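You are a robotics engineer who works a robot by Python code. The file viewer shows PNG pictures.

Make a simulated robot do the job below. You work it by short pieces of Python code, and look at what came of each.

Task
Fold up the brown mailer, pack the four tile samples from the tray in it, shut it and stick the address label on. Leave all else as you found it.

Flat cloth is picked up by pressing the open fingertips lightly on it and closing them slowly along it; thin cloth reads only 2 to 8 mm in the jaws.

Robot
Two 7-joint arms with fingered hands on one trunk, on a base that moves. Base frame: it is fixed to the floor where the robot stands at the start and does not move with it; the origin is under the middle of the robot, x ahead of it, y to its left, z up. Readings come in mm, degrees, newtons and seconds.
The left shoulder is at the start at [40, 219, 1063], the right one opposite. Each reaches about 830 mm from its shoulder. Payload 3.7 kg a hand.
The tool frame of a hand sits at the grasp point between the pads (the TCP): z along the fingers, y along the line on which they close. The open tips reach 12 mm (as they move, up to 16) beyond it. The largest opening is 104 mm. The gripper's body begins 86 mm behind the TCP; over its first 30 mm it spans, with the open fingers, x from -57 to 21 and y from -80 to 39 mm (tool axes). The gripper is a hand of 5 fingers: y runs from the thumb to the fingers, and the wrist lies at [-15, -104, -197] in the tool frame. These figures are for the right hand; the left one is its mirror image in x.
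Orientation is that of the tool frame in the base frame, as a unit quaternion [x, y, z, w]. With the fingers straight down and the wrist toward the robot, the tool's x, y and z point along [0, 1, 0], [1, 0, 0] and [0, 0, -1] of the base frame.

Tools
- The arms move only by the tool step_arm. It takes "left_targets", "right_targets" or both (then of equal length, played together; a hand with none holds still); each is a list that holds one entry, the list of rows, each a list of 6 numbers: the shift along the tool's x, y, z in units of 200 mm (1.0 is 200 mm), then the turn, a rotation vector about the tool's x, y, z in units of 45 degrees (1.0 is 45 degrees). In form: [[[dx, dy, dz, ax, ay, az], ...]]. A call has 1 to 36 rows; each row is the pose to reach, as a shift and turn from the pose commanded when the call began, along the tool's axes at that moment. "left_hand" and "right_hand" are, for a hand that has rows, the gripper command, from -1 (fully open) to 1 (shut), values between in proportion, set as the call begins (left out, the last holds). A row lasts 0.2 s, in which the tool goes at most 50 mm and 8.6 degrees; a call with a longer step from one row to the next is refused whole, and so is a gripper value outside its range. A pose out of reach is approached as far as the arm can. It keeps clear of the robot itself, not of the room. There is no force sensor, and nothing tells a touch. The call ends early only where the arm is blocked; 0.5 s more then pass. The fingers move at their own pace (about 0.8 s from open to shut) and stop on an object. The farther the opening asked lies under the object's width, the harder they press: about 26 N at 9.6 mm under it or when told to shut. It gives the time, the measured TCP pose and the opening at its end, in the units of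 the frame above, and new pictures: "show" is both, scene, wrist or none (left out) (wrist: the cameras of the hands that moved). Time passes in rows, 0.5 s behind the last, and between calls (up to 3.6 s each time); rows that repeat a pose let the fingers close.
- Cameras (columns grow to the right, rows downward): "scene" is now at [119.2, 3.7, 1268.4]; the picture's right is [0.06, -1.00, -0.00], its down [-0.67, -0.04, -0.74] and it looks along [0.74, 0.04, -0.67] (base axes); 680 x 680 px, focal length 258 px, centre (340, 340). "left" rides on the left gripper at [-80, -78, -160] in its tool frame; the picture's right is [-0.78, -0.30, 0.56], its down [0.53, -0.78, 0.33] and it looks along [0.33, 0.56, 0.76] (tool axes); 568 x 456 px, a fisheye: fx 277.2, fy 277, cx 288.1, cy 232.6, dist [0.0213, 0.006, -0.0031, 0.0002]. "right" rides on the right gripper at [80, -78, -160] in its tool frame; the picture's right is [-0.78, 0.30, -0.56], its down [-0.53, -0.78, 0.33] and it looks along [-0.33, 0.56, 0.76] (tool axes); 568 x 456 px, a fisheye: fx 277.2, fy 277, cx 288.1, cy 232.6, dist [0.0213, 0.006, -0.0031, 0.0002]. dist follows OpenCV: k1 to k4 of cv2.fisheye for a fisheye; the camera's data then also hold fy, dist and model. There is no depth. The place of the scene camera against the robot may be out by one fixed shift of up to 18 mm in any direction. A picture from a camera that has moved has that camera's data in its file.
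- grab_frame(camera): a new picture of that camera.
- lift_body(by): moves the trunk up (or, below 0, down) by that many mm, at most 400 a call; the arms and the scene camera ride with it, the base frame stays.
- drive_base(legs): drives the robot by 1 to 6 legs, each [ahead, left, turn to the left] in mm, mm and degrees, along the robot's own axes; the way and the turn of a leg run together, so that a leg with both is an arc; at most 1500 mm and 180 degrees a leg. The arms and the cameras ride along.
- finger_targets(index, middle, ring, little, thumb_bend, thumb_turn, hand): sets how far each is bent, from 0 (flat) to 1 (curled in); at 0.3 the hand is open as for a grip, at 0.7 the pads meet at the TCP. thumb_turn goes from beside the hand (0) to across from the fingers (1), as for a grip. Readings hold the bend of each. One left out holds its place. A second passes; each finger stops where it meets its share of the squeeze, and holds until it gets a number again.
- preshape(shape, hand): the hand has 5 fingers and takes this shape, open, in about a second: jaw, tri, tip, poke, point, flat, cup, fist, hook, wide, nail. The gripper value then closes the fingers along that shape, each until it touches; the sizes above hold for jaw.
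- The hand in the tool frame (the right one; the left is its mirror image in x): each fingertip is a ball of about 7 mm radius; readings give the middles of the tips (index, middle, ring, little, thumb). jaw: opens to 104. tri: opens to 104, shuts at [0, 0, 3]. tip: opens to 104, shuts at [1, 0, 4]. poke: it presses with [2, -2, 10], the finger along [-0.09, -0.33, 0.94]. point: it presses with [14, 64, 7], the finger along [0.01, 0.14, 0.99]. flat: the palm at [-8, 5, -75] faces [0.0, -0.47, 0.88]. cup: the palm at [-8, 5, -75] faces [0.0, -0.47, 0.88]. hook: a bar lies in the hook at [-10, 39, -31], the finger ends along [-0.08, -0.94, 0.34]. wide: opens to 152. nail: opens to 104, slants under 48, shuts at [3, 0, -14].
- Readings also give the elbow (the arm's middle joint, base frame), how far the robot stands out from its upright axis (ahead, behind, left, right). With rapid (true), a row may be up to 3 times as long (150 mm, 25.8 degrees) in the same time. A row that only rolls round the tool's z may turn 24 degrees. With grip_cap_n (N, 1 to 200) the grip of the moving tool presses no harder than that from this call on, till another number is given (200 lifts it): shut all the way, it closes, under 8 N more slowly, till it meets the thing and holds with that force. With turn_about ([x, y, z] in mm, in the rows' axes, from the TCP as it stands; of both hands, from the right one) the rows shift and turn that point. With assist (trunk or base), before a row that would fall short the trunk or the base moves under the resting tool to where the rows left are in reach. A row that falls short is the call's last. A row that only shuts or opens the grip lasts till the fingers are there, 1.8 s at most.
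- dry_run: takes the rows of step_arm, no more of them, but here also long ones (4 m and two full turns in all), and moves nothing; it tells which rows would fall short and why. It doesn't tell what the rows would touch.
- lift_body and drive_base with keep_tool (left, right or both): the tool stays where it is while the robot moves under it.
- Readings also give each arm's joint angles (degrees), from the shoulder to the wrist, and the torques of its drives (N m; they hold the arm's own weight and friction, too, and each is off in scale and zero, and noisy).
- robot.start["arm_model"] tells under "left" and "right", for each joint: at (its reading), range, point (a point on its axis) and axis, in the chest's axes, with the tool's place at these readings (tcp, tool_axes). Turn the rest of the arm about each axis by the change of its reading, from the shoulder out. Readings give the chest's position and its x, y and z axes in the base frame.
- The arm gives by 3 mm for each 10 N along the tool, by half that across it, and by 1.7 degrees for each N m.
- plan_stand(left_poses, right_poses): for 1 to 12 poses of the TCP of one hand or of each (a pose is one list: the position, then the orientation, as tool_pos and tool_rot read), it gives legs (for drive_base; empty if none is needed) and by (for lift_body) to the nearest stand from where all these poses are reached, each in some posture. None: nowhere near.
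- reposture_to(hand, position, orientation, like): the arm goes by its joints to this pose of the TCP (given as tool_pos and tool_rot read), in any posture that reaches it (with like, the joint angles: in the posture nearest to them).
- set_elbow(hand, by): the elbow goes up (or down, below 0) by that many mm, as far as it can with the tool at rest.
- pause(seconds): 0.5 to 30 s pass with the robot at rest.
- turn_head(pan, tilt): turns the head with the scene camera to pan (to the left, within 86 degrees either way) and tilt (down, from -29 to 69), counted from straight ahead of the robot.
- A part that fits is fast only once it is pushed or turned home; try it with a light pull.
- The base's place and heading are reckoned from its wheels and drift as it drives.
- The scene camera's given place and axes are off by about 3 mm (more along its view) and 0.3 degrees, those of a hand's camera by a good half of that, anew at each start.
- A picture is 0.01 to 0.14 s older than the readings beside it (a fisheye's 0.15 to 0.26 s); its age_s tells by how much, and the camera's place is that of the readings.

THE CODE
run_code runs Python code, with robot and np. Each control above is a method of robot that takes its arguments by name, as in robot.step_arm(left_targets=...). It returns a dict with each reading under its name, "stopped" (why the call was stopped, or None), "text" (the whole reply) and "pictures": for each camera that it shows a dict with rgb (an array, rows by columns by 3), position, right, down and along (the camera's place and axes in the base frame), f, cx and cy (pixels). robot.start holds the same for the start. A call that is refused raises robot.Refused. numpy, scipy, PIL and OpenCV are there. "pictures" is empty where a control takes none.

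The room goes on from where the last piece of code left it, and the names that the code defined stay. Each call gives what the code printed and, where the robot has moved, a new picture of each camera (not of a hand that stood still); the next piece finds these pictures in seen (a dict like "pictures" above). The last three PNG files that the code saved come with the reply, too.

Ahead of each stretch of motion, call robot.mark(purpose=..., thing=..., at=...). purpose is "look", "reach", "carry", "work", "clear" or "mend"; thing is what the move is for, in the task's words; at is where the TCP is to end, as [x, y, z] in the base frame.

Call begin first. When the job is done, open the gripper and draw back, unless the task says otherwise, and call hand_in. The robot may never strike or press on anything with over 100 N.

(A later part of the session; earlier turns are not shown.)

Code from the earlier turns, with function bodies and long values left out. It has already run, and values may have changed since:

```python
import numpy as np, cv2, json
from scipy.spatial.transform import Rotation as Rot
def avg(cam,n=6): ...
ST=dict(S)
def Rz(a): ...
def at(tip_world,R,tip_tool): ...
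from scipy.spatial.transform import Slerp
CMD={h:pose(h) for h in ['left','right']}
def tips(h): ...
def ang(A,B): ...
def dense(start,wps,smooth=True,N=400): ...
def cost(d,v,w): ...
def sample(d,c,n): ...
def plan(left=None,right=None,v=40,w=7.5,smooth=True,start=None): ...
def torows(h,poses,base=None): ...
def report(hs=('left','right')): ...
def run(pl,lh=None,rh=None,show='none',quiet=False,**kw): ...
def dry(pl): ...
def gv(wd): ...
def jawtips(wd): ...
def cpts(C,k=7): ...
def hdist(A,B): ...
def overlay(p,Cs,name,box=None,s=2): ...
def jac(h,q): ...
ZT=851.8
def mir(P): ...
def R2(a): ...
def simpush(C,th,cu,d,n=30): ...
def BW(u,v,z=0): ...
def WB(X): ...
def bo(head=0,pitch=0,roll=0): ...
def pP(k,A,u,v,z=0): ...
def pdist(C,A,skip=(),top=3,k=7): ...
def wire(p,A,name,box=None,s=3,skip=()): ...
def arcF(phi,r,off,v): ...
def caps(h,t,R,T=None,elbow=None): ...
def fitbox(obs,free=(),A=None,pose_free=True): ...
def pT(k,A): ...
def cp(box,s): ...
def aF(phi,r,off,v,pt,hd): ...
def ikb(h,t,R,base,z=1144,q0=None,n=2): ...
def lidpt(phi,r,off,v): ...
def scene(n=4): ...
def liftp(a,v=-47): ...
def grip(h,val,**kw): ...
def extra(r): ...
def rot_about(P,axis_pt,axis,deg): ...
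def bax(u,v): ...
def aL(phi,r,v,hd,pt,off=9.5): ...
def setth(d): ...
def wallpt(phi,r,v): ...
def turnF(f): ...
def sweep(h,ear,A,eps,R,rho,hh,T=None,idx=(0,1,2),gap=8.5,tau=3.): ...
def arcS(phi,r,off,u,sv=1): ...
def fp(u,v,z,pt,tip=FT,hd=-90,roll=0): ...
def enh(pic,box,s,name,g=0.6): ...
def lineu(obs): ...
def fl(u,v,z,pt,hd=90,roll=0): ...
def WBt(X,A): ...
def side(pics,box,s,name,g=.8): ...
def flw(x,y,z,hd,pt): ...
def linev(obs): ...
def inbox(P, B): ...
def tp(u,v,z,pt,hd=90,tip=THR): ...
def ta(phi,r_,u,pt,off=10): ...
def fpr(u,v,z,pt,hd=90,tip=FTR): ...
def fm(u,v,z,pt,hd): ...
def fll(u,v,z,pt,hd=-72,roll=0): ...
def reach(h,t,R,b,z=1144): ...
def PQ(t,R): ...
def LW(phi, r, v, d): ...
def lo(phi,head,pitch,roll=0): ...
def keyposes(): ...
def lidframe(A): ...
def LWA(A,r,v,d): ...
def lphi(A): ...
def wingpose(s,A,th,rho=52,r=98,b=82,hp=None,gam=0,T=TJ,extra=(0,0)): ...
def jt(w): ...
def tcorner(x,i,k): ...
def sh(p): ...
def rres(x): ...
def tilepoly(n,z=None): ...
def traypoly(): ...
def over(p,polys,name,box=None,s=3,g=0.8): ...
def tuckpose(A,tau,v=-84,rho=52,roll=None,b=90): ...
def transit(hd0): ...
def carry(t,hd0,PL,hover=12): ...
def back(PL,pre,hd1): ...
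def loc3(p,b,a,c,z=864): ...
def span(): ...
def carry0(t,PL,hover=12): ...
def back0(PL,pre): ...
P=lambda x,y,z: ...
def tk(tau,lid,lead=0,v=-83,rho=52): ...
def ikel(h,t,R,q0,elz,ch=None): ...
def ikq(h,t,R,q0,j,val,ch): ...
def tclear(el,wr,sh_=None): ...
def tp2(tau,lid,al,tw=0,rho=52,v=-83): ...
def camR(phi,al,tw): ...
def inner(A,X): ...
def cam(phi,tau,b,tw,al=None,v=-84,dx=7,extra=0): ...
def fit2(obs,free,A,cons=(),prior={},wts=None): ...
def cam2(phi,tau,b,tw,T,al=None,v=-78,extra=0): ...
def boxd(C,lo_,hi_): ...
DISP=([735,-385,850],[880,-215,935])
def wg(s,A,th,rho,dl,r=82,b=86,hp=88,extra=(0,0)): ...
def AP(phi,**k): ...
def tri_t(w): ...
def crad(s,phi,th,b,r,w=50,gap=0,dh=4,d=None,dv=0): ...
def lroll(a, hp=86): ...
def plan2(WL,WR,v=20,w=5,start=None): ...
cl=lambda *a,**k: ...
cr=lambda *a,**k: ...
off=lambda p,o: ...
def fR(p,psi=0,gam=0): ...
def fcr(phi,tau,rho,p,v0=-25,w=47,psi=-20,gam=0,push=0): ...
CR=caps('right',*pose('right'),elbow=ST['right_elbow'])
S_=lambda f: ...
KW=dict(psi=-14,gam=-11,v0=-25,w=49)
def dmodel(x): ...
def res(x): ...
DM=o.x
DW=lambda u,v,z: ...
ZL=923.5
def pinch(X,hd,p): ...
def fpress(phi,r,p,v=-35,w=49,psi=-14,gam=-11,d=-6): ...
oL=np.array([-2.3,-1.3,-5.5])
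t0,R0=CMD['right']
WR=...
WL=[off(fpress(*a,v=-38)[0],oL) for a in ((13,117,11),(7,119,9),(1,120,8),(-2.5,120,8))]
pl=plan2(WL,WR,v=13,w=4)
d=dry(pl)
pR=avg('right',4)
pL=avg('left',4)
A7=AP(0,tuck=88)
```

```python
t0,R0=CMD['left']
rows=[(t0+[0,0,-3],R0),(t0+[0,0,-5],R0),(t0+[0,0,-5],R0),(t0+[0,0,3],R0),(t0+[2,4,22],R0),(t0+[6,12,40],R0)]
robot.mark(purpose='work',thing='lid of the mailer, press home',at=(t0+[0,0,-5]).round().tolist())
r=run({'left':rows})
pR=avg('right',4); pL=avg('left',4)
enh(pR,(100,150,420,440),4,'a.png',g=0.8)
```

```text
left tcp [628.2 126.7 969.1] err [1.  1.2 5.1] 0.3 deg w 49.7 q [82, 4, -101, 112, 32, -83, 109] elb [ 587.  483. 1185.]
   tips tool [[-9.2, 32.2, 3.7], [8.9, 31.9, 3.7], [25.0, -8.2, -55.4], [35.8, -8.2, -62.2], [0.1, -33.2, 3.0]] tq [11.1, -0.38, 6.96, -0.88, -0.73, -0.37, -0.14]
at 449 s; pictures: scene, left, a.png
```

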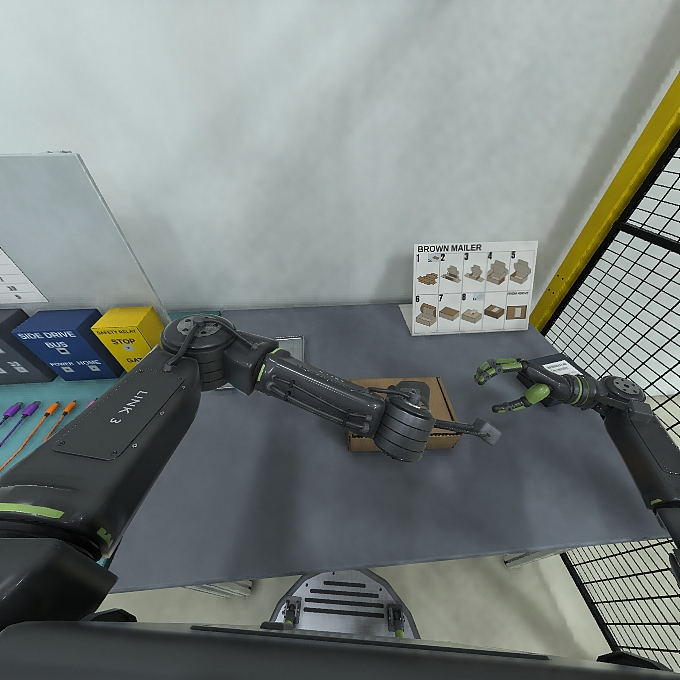

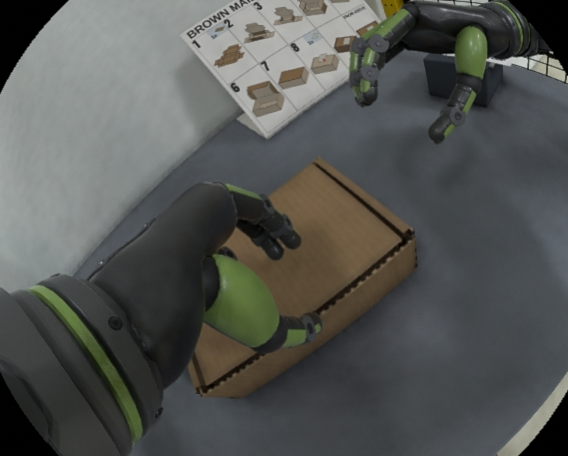

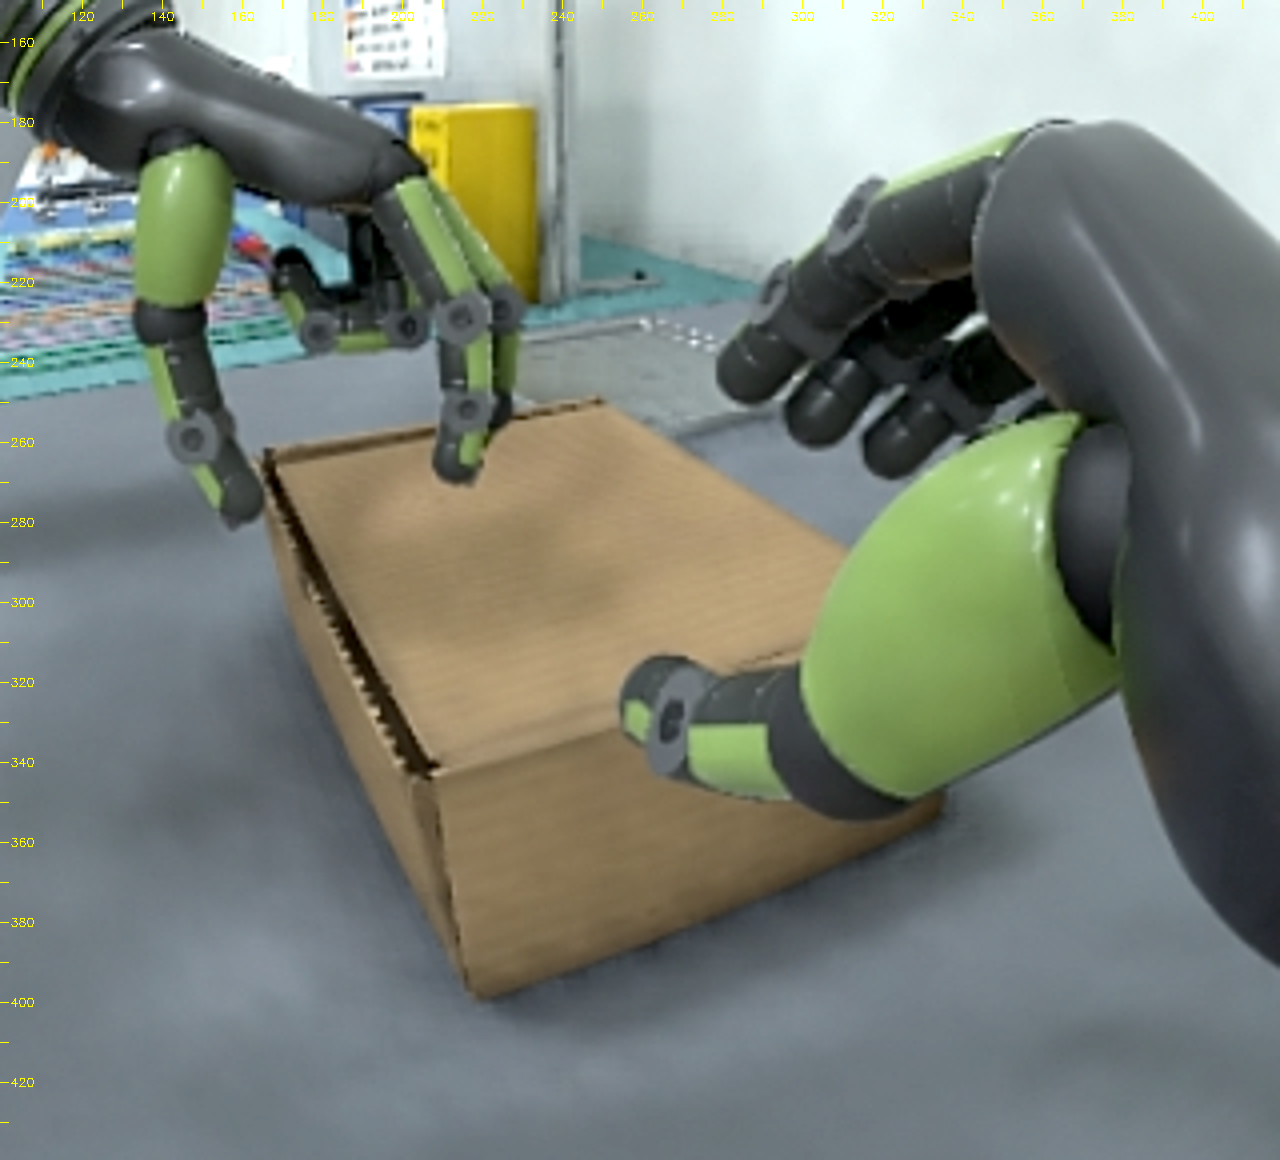

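```python
HD=14
PRE=pinch(DW(-68,-3.5,ZL+1),HD,62)
t0,R0=CMD['right']; sl=Slerp([0,1],Rot.from_matrix([R0,PRE[1]])); S_=lambda f:sl(f).as_matrix(); print(ang(R0,PRE[1]))
WR=[(np.array([664,-125,1000.]),S_(0.36)),(np.array([664,-255,972.]),S_(0.78)),(np.array([684,-322,935.]),S_(0.98)),PRE]
LW_=(BW(15,62,140),bo(-52,8))
WL=[(BW(-40,15,128),Slerp([0,1],Rot.from_matrix([CMD['left'][1],LW_[1]]))(0.4).as_matrix()),LW_]
pl=plan(right=WR,v=36,w=7); n=len(pl['right']); pll=plan(left=WL,v=20,w=5)['left']; pl['left']=pll+[pll[-1]]*(n-len(pll)); print(n,len(pll))
q=np.array(ST['right_joint angles'])
for t,R in pl['right']:
    C=caps('right',t,R,jt(34)); P_,r_,nm=cpts(C); q,e,mg,el,wr=ikb('right',t,R,(234.4,262.4,0),z=1228,q0=q,n=1)
    print(t.round(),boxd(C,[728,-370,850],[890,-220,926]),'low',round((P_[:,2]-r_).min()-ZT),'ymin',round((P_[:,1]-r_).min()),q.round(),el.round())
d=dry(pl); print(d['text'][:80])
```

```text
74.71566324960605
13 10
[ 673.  -33. 1002.] (86, 'wrist') low 124 ymin -291 [ 18.  41.   4.  72. 125. -90. -49.] [ 367. -166. 1011.]
[ 669.  -55. 1001.] (94, 'wrist') low 123 ymin -309 [ 14.  42.  10.  74. 124. -88. -50.] [ 349. -169. 1007.]
[ 666.  -81. 1001.] (107, 'wrist') low 122 ymin -328 [  9.  42.  17.  76. 122. -86. -52.] [ 330. -170. 1002.]
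[ 664. -108. 1000.] (111, 'palm') low 121 ymin -346 [  6.  41.  24.  78. 120. -85. -55.] [ 315. -169.  998.]
[ 664. -136.  999.] (97, 'f3') low 120 ymin -362 [  4.  40.  29.  78. 118. -83. -57.] [ 305. -166.  993.]
[ 664. -164.  996.] (84, 'f3') low 115 ymin -376 [  2.  38.  35.  77. 116. -82. -61.] [ 299. -161.  988.]
[ 664. -193.  990.] (77, 'f2') low 109 ymin -388 [  2.  36.  40.  76. 114. -81. -65.] [ 295. -154.  982.]
[ 664. -221.  982.] (72, 'f2') low 101 ymin -399 [  2.  35.  44.  74. 112. -80. -70.] [ 295. -147.  977.]
[ 664. -251.  973.] (67, 'f2') low 91 ymin -410 [  3.  33.  48.  71. 110. -79. -75.] [ 299. -140.  972.]
[ 667. -280.  961.] (58, 'f2') low 78 ymin -419 [  5.  31.  52.  66. 108. -78. -82.] [ 309. -135.  969.]
[ 676. -309.  944.] (42, 'f1') low 60 ymin -428 [ 10.  31.  56.  58. 106. -78. -91.] [ 328. -132.  971.]
[ 694. -329.  930.] (22, 'f1') low 42 ymin -437 [ 16.  33.  57.  48. 103. -79. -98.] [ 352. -140.  983.]
[ 708. -334.  926.] (12, 'f1') low 37 ymin -441 [  20.   34.   57.   42.  101.  -79. -101.] [ 368. -147.  994.]
13 rows; every row is in reach
left fingertips at the last pose, as now bent (base frame): [[722.0, 183.0, 1000.0], [735.0, 195.0, 1000.0], [715.0, 242.0, 1052.0], [723.0, 250.0, 1059.0], [685.0, 237.0, 991.0]]
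right fingertips at the last pose, as now bent (base frame): [[728.0, -326.0, 951.0], [732.0, -342.0, 951.0], [733.0, -358.0, 954.0], [728.0, -375.0, 961.0], [699.0, -339.0, 894.0]]
every row is in reach
left fingertips at the last pose, as now bent (base frame)
at 449 s; pictures: scene
```

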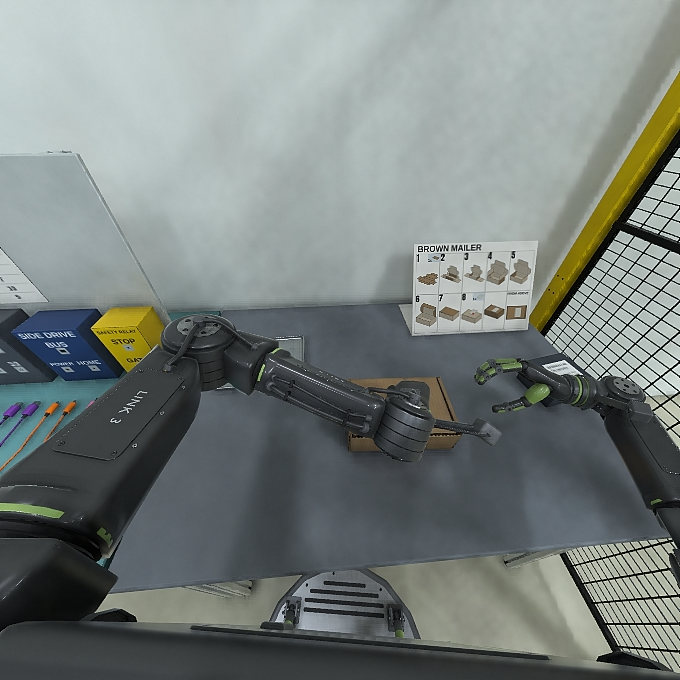

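```python
robot.mark(purpose='reach',thing='address label',at=PRE[0].round().tolist())
r=run(pl,lh=gv(5),rh=gv(34))
pR=avg('right',6); pS=scene(4)
M=dmodel(DM); polys=[[M[k] for k in('lfl','lfr','lnr','lnl')],[M[k] for k in('tfl','tfr','tnr','tnl')],[M[k] for k in('tnl','tnr','bnr','bnl')]]
over(pR,polys,'a.png',(160,160,420,400),4); over(pS,polys,'b.png',(500,330,680,460),6)
```

```text
right tcp [ 714.1 -335.5  922.4] err [ 6.2 -1.2 -3.7] 0.3 deg w 34.3 q [12, 42, 33, 40, 131, -70, -108] elb [ 333. -173. 1010.]
   tips tool [[6.2, 25.0, 4.3], [-11.1, 24.6, 3.5], [-27.0, 24.8, 0.1], [-42.9, 26.8, -11.3], [0.7, -25.1, 2.7]] tq [5.57, 13.3, 3.29, 8.11, 0.78, -0.23, -0.02]
left tcp [707.5 213.2 999. ] err [1.6 0.8 4.7] 0.6 deg w 6.2 q [97, 25, -108, 108, 54, -40, 56] elb [ 566.  600. 1260.]
   tips tool [[-8.5, 9.5, 4.2], [9.2, 10.0, 4.5], [24.7, -7.6, -55.5], [35.8, -8.2, -62.2], [-0.1, -10.1, 3.4]] tq [12.38, 0.91, 7.52, -1.72, -0.42, 0.05, -0.06]
at 453 s; pictures: scene, right, left, a.png, b.png
```

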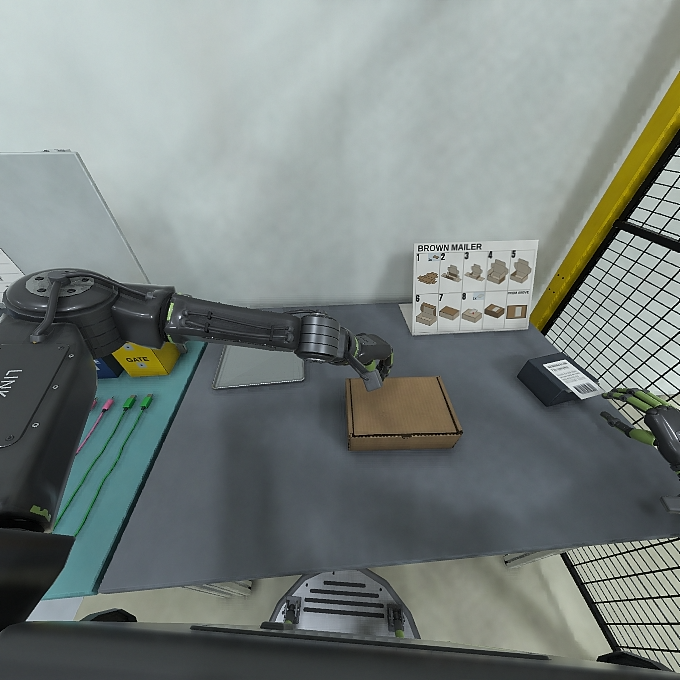

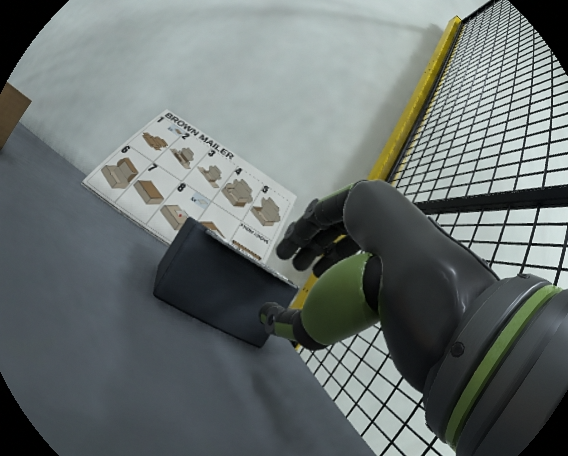

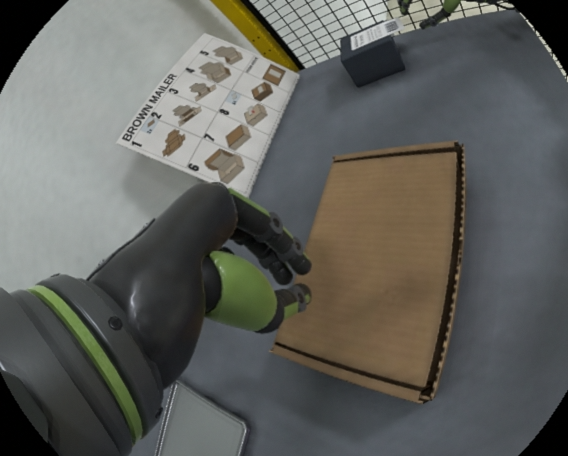

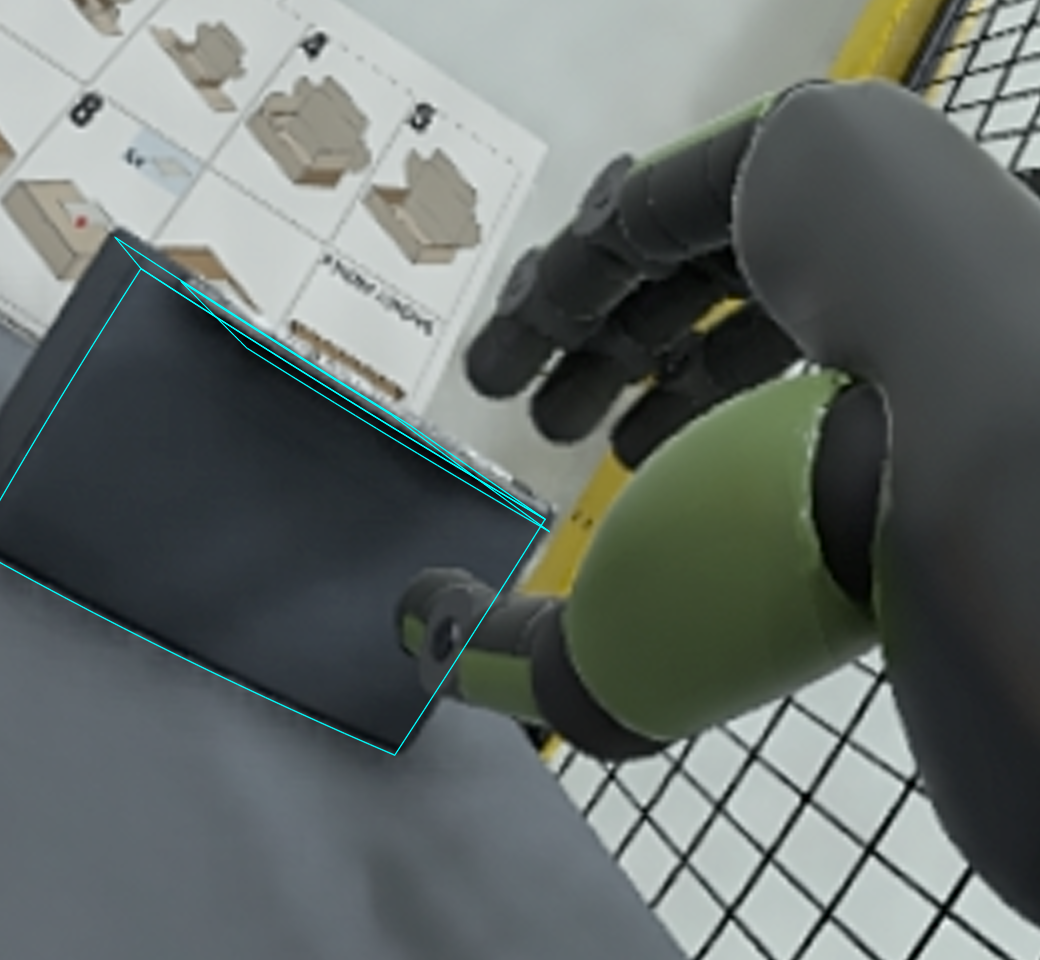

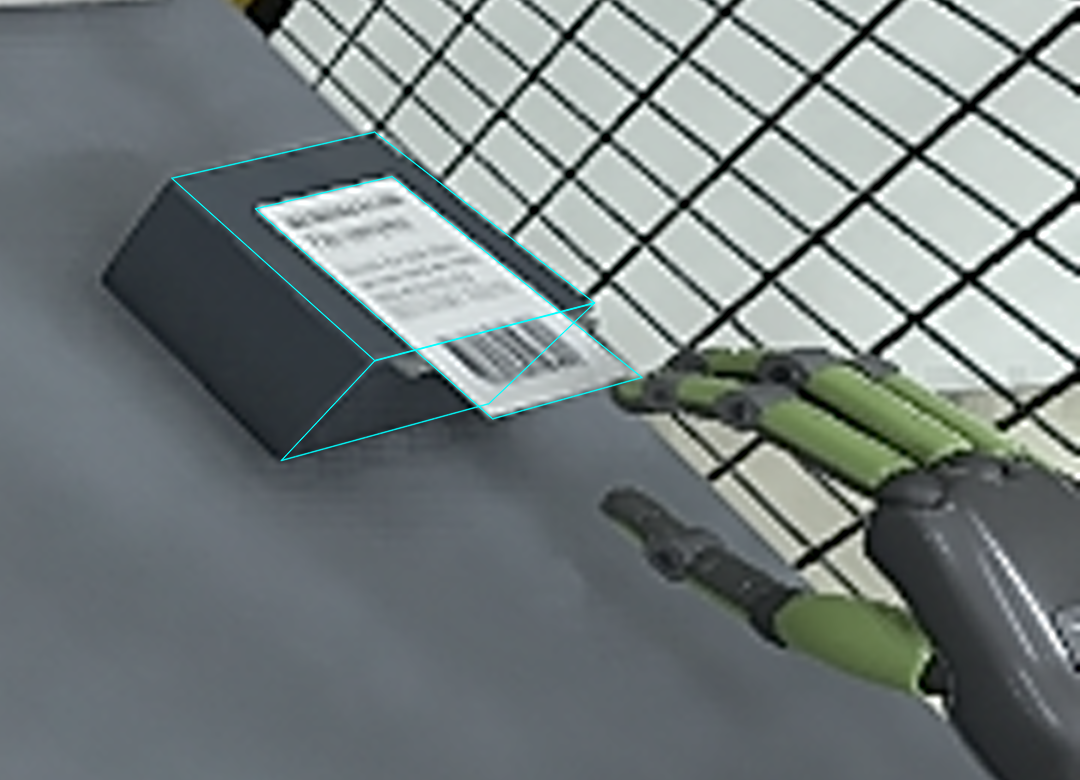

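```python
oR=np.array([-6.2,1.2,3.7])
GL=off(pinch(DW(-18.5,-0.5,924.5),HD,62),oR)
pl=plan(right=[GL],v=16,w=5); d=dry(pl); assert 'every row' in d['text']
robot.mark(purpose='reach',thing='address label',at=(GL[0]-oR).round().tolist())
r=run(pl)
Dl=lambda X:np.r_[R2(-DM[2])@(X[:2]-DM[:2]),X[2]].round(1)
print([Dl(x) for x in tips('right')])
pR=avg('right',6); pS=scene(4); pL=avg('left',6)
over(pR,polys,'a.png',(160,160,420,400),4); over(pS,polys,'b.png',(500,330,680,460),6); enh(pL,(330,0,460,90),8,'c.png',g=0.8)
```

```text
3 rows; every row is in reach
right fingertips at the last pose, as now bent (base frame): [[765.0, -307.0, 948.0], [769.0, -324.0, 948.0], [770.0, -340.0, 951.0], [764.0, -358.0, 958.0], [743.0, -319.0, 905.0]]
right tcp [ 752.5 -316.9  927.9] err [ 4.6 -1.9 -1.9] 0.3 deg w 34.0 q [17, 40, 28, 40, 130, -66, -108] elb [ 358. -169. 1013.]
   tips tool [[6.2, 25.0, 4.3], [-11.1, 24.6, 3.5], [-27.0, 24.8, 0.1], [-42.9, 26.8, -11.3], [0.7, -25.1, 2.7]] tq [7.13, 12.49, 2.93, 8.07, 0.67, -0.38, 0.0]
[array([ -7.4,   4.8, 947.9]), array([ -9.4, -12.4, 948. ]), array([-13.3, -28. , 949.8]), array([-23.4, -43.3, 957. ]), array([-3.270e+01,  8.000e-01,  9.045e+02])]
at 454 s; pictures: scene, right, a.png, b.png, c.png
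```

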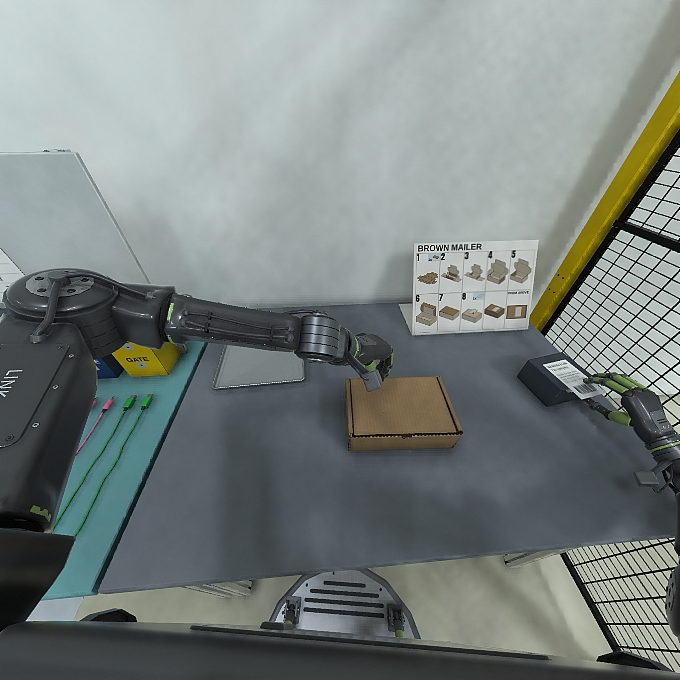

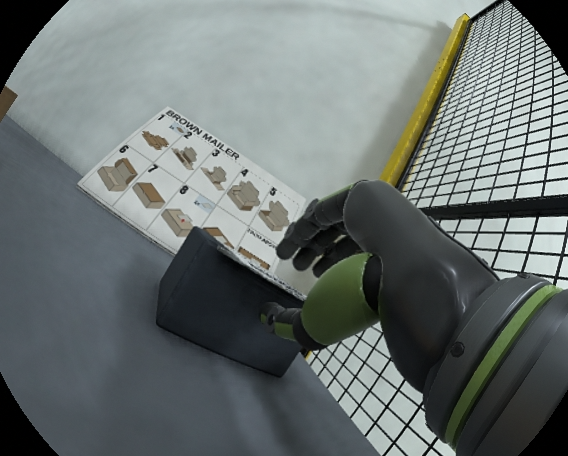

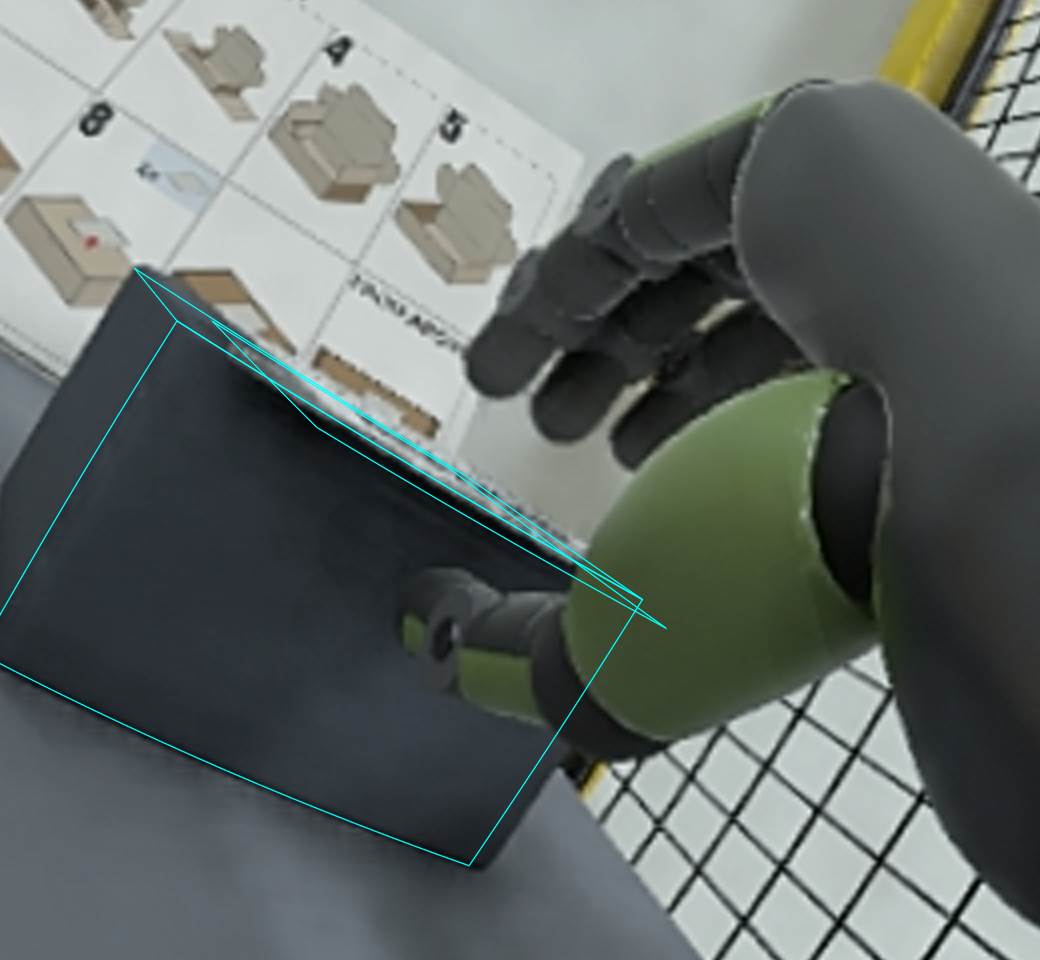

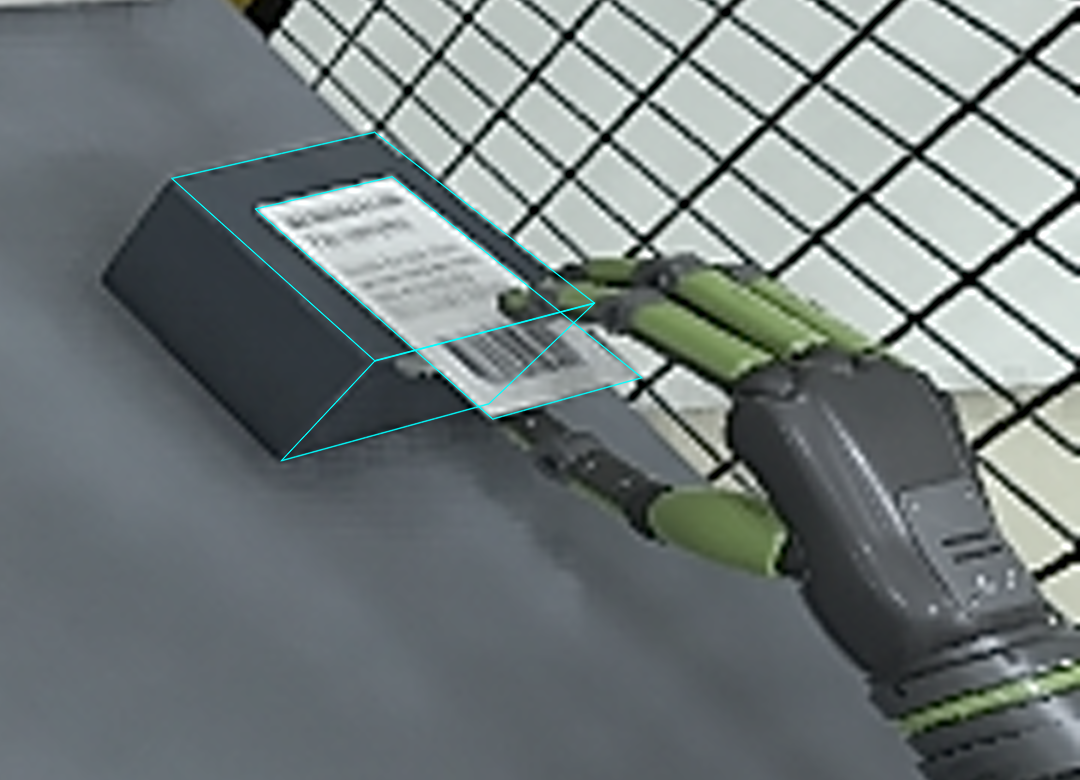

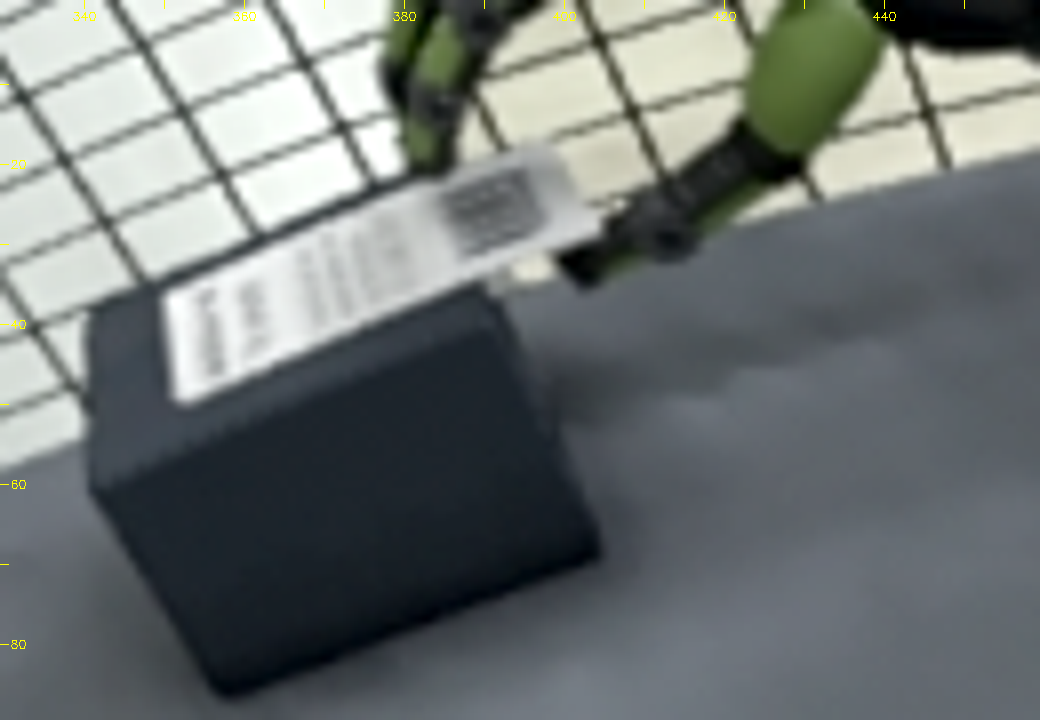

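```python
t0,R0=CMD['right']; P_=(t0+[1.5,0.5,-1],R0)
r=run({'right':[P_]*4},rh=1,grip_cap_n=14)
print([Dl(x) for x in tips('right')])
pR=avg('right',6); pS=scene(4); pL=avg('left',6)
over(pR,polys,'a.png',(160,160,420,400),4); over(pS,polys,'b.png',(500,330,680,460),6); enh(pL,(330,0,460,90),8,'c.png',g=0.8)
```

```text
right tcp [ 754.5 -315.4  926.6] err [ 5.1 -0.9 -2.2] 0.3 deg w 5.8 q [18, 40, 28, 39, 130, -66, -108] elb [ 356. -165. 1012.]
   tips tool [[5.8, 10.8, 3.9], [-10.5, 7.1, 4.4], [-27.5, 8.4, -0.4], [-43.0, 7.8, -11.6], [0.2, -11.7, 2.7]] tq [7.45, 13.28, 2.53, 6.62, 0.61, -0.38, -0.08]
[array([-12.1,   5.6, 934.3]), array([-14.4, -10.5, 930.8]), array([-19.1, -27.3, 934.3]), array([-30.3, -42.1, 939.1]), array([-2.41e+01,  7.00e-01,  9.15e+02])]
at 456 s; pictures: scene, right, a.png, b.png, c.png
```

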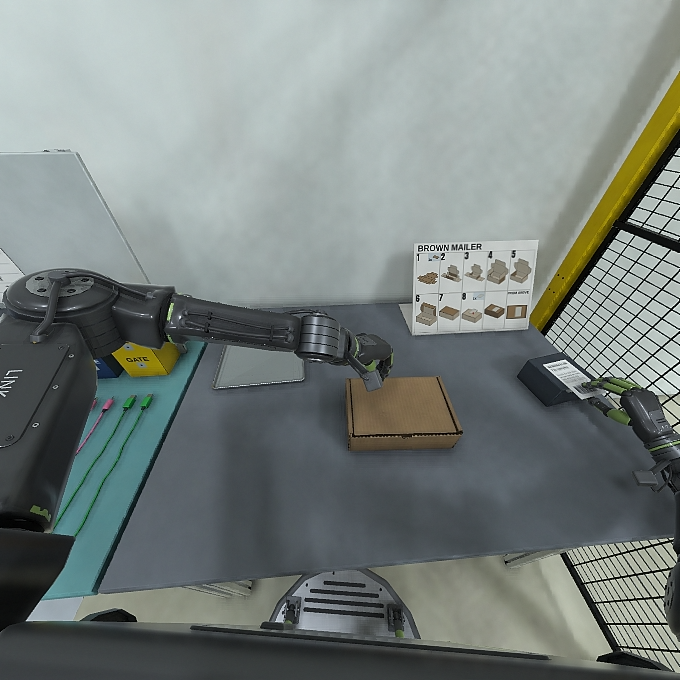

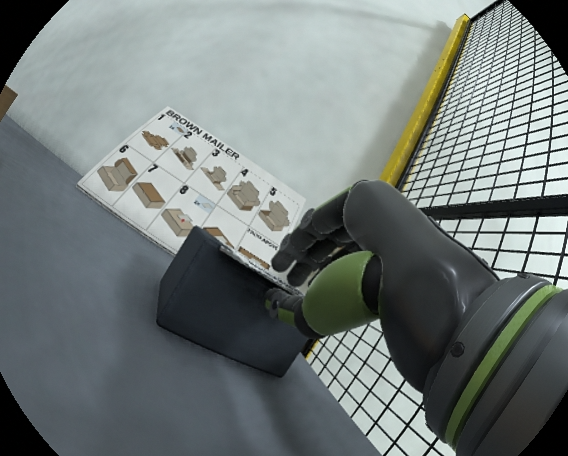

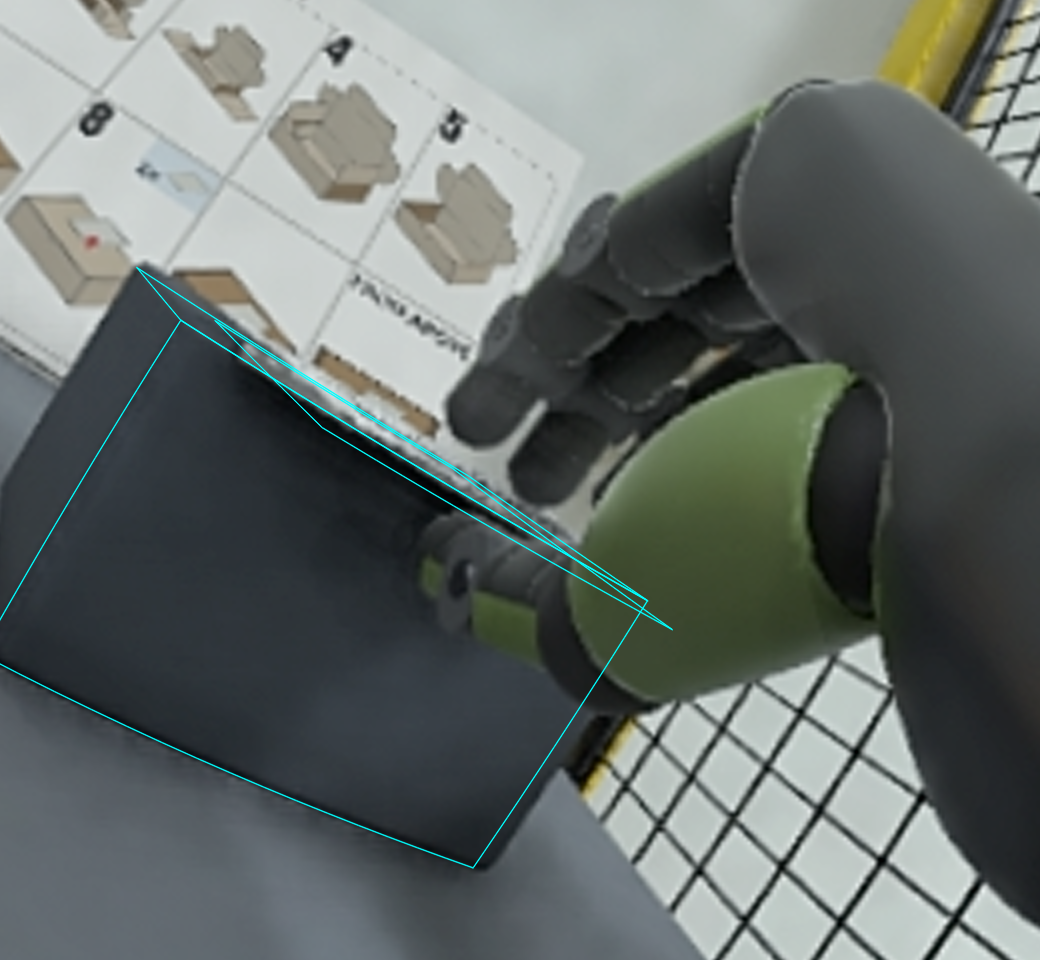

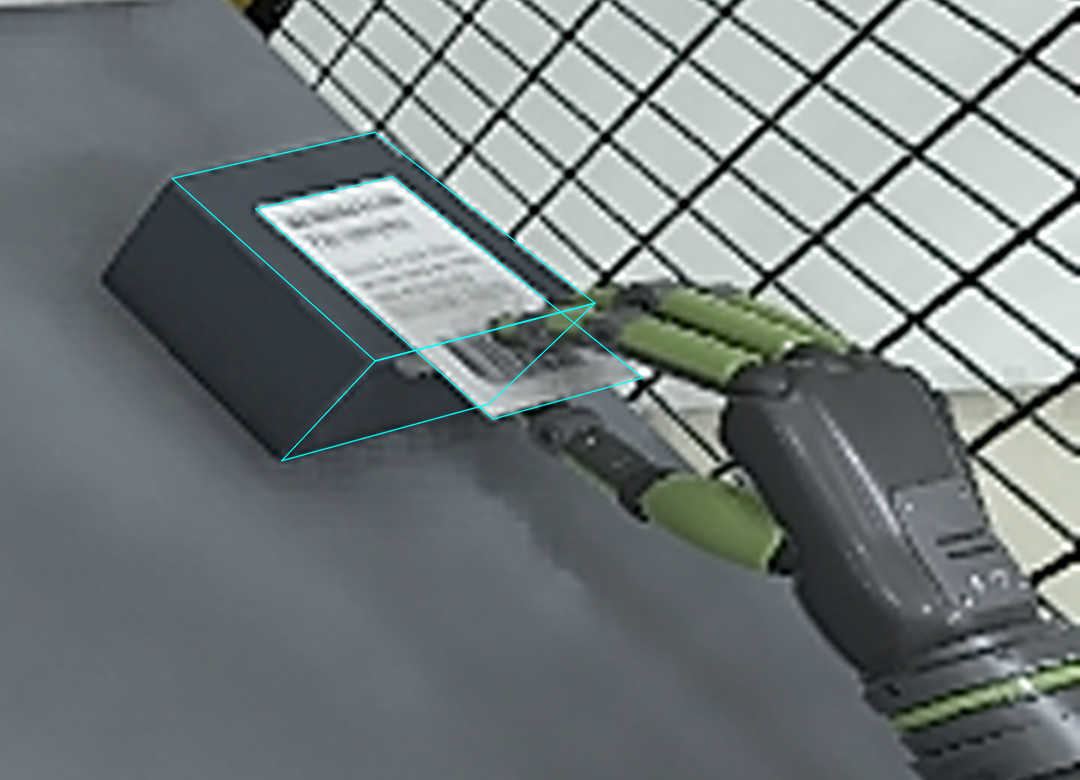

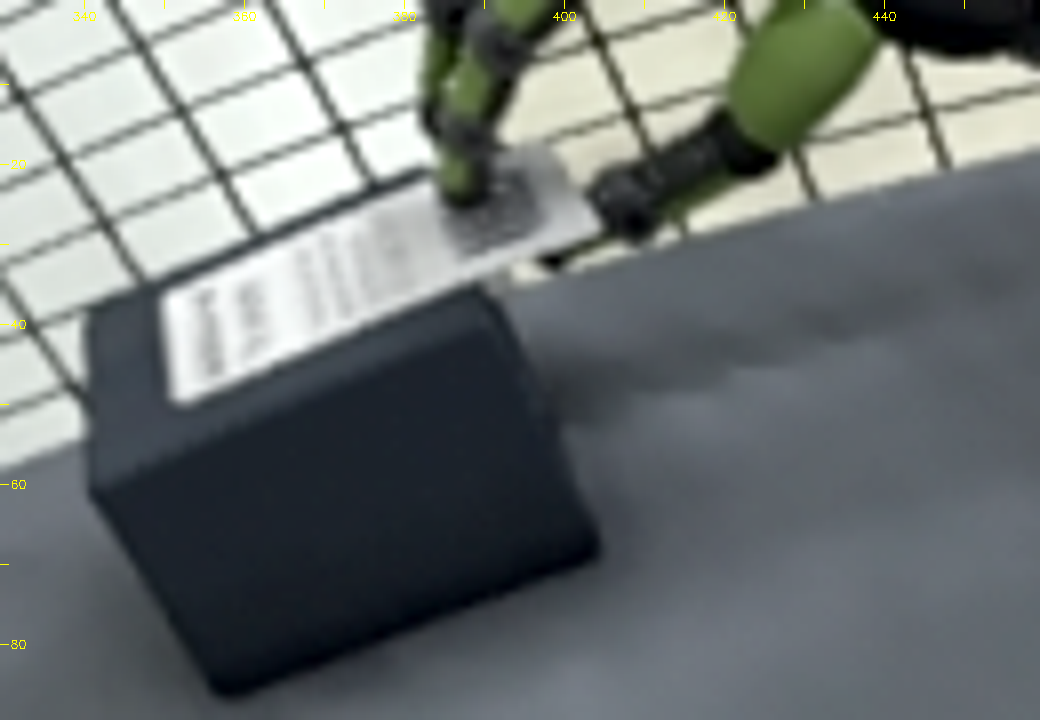

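```python
r=grip('right',1,grip_cap_n=16); print(ST['right_bend'])
print([Dl(x) for x in tips('right')])
pR=avg('right',6); pL=avg('left',6)
enh(pR,(200,200,340,340),8,'a.png',g=0.6); enh(pL,(330,0,460,90),8,'c.png',g=0.8)
```

```text
right width 2.1 [[6.1, 5.2, 2.6], [-10.5, 5.9, 4.5], [-27.1, 3.9, 0.9], [-42.5, 2.3, -12.3], [-0.2, -7.4, 1.5]] None
[0.71, 0.7, 0.71, 0.71, 0.69, 1.0]
[array([-15.6,   5.8, 931.6]), array([-14.7, -10.9, 931.5]), array([-19.9, -27.2, 931.5]), array([-33.2, -41.7, 936.5]), array([-2.290e+01, -1.000e-01,  9.211e+02])]
at 456 s; pictures: scene, right, a.png, c.png
```

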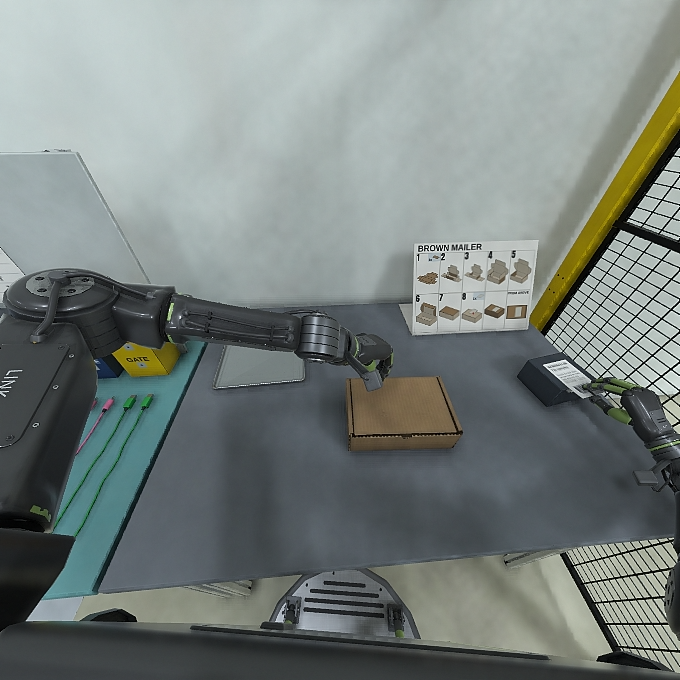

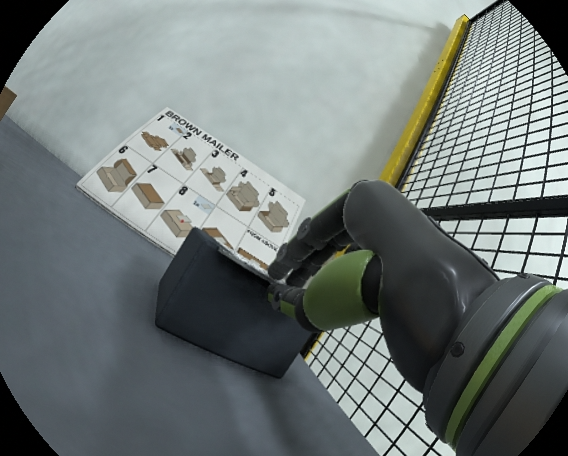

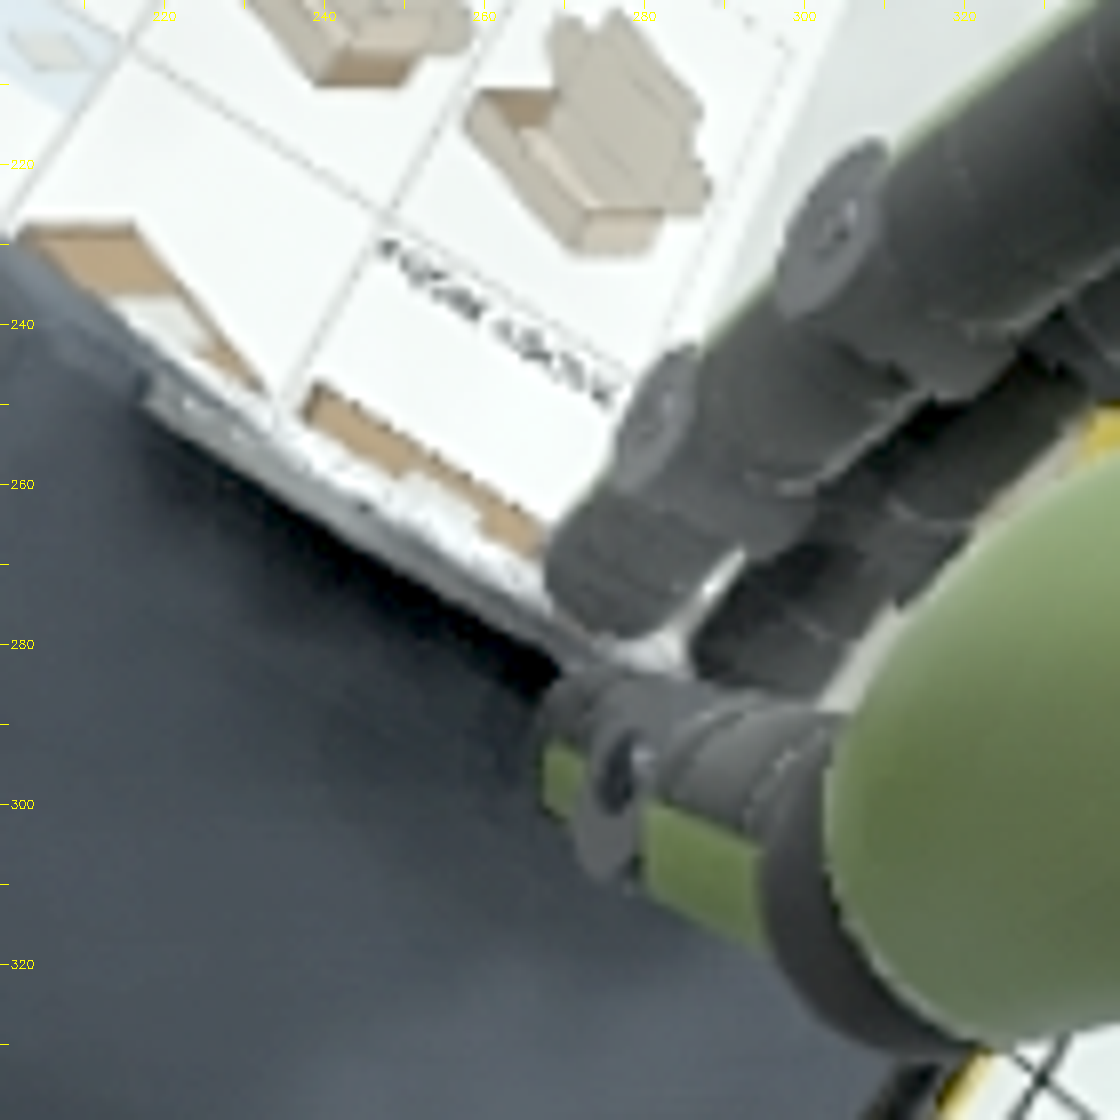

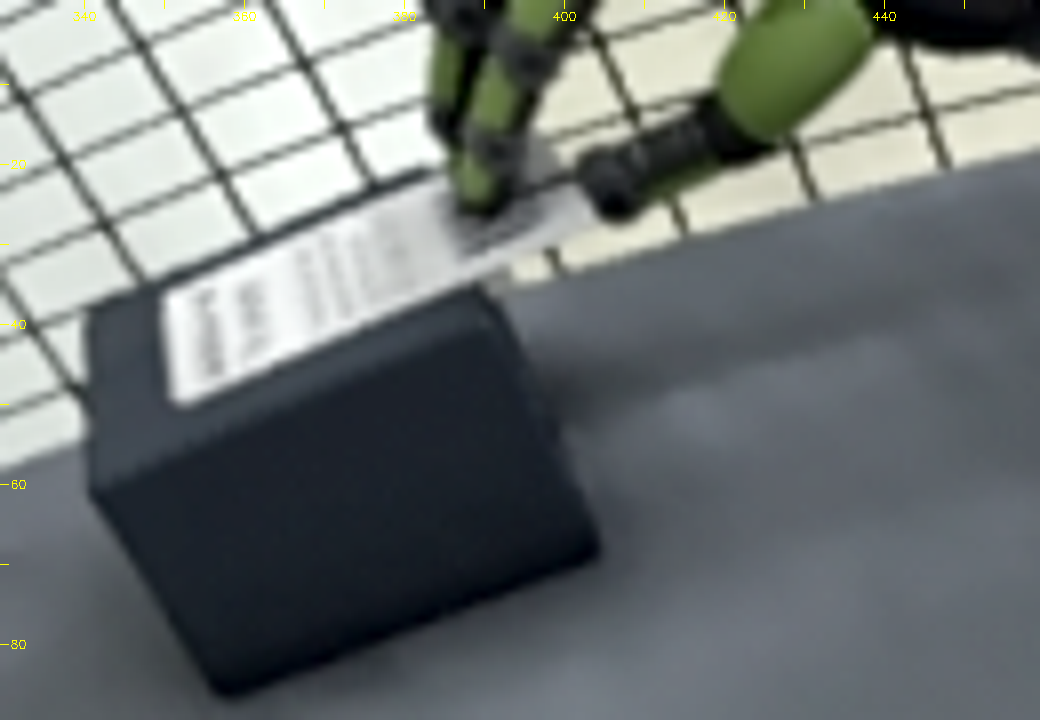

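```python
t0,R0=CMD['right']; bk=np.r_[-R2(DM[2])@[1,0],0]
rows=[(t0+bk*a+[0,0,b],R0) for a,b in((3,3),(8,8),(16,15),(26,23))]
robot.mark(purpose='carry',thing='address label',at=rows[-1][0].round().tolist())
r=run({'right':rows})
print([Dl(x) for x in tips('right')])
pR=avg('right',6); pS=scene(4); pL=avg('left',6)
over(pR,polys,'a.png',(160,160,420,400),4); over(pS,polys,'b.png',(500,330,680,460),6); enh(pL,(330,0,460,90),8,'c.png',g=0.8)
```

```text
right tcp [ 728.5 -325.   949.4] err [ 3.8 -2.5 -2.4] 0.5 deg w 1.1 q [10, 41, 31, 49, 131, -64, -102] elb [ 324. -172. 1005.]
   tips tool [[5.1, 5.6, 3.2], [-10.3, 4.0, 3.8], [-27.4, -1.3, -0.5], [-41.8, 3.6, -12.2], [0.0, -4.9, 0.5]] tq [6.61, 14.15, 3.74, 7.54, 0.83, -0.31, 0.01]
[array([-42.8,   4. , 952.8]), array([-44.1, -11.4, 951.2]), array([-51.5, -28.1, 948.6]), array([-60.3, -41.9, 958.5]), array([-5.050e+01, -7.000e-01,  9.449e+02])]
at 458 s; pictures: scene, right, a.png, b.png, c.png
```

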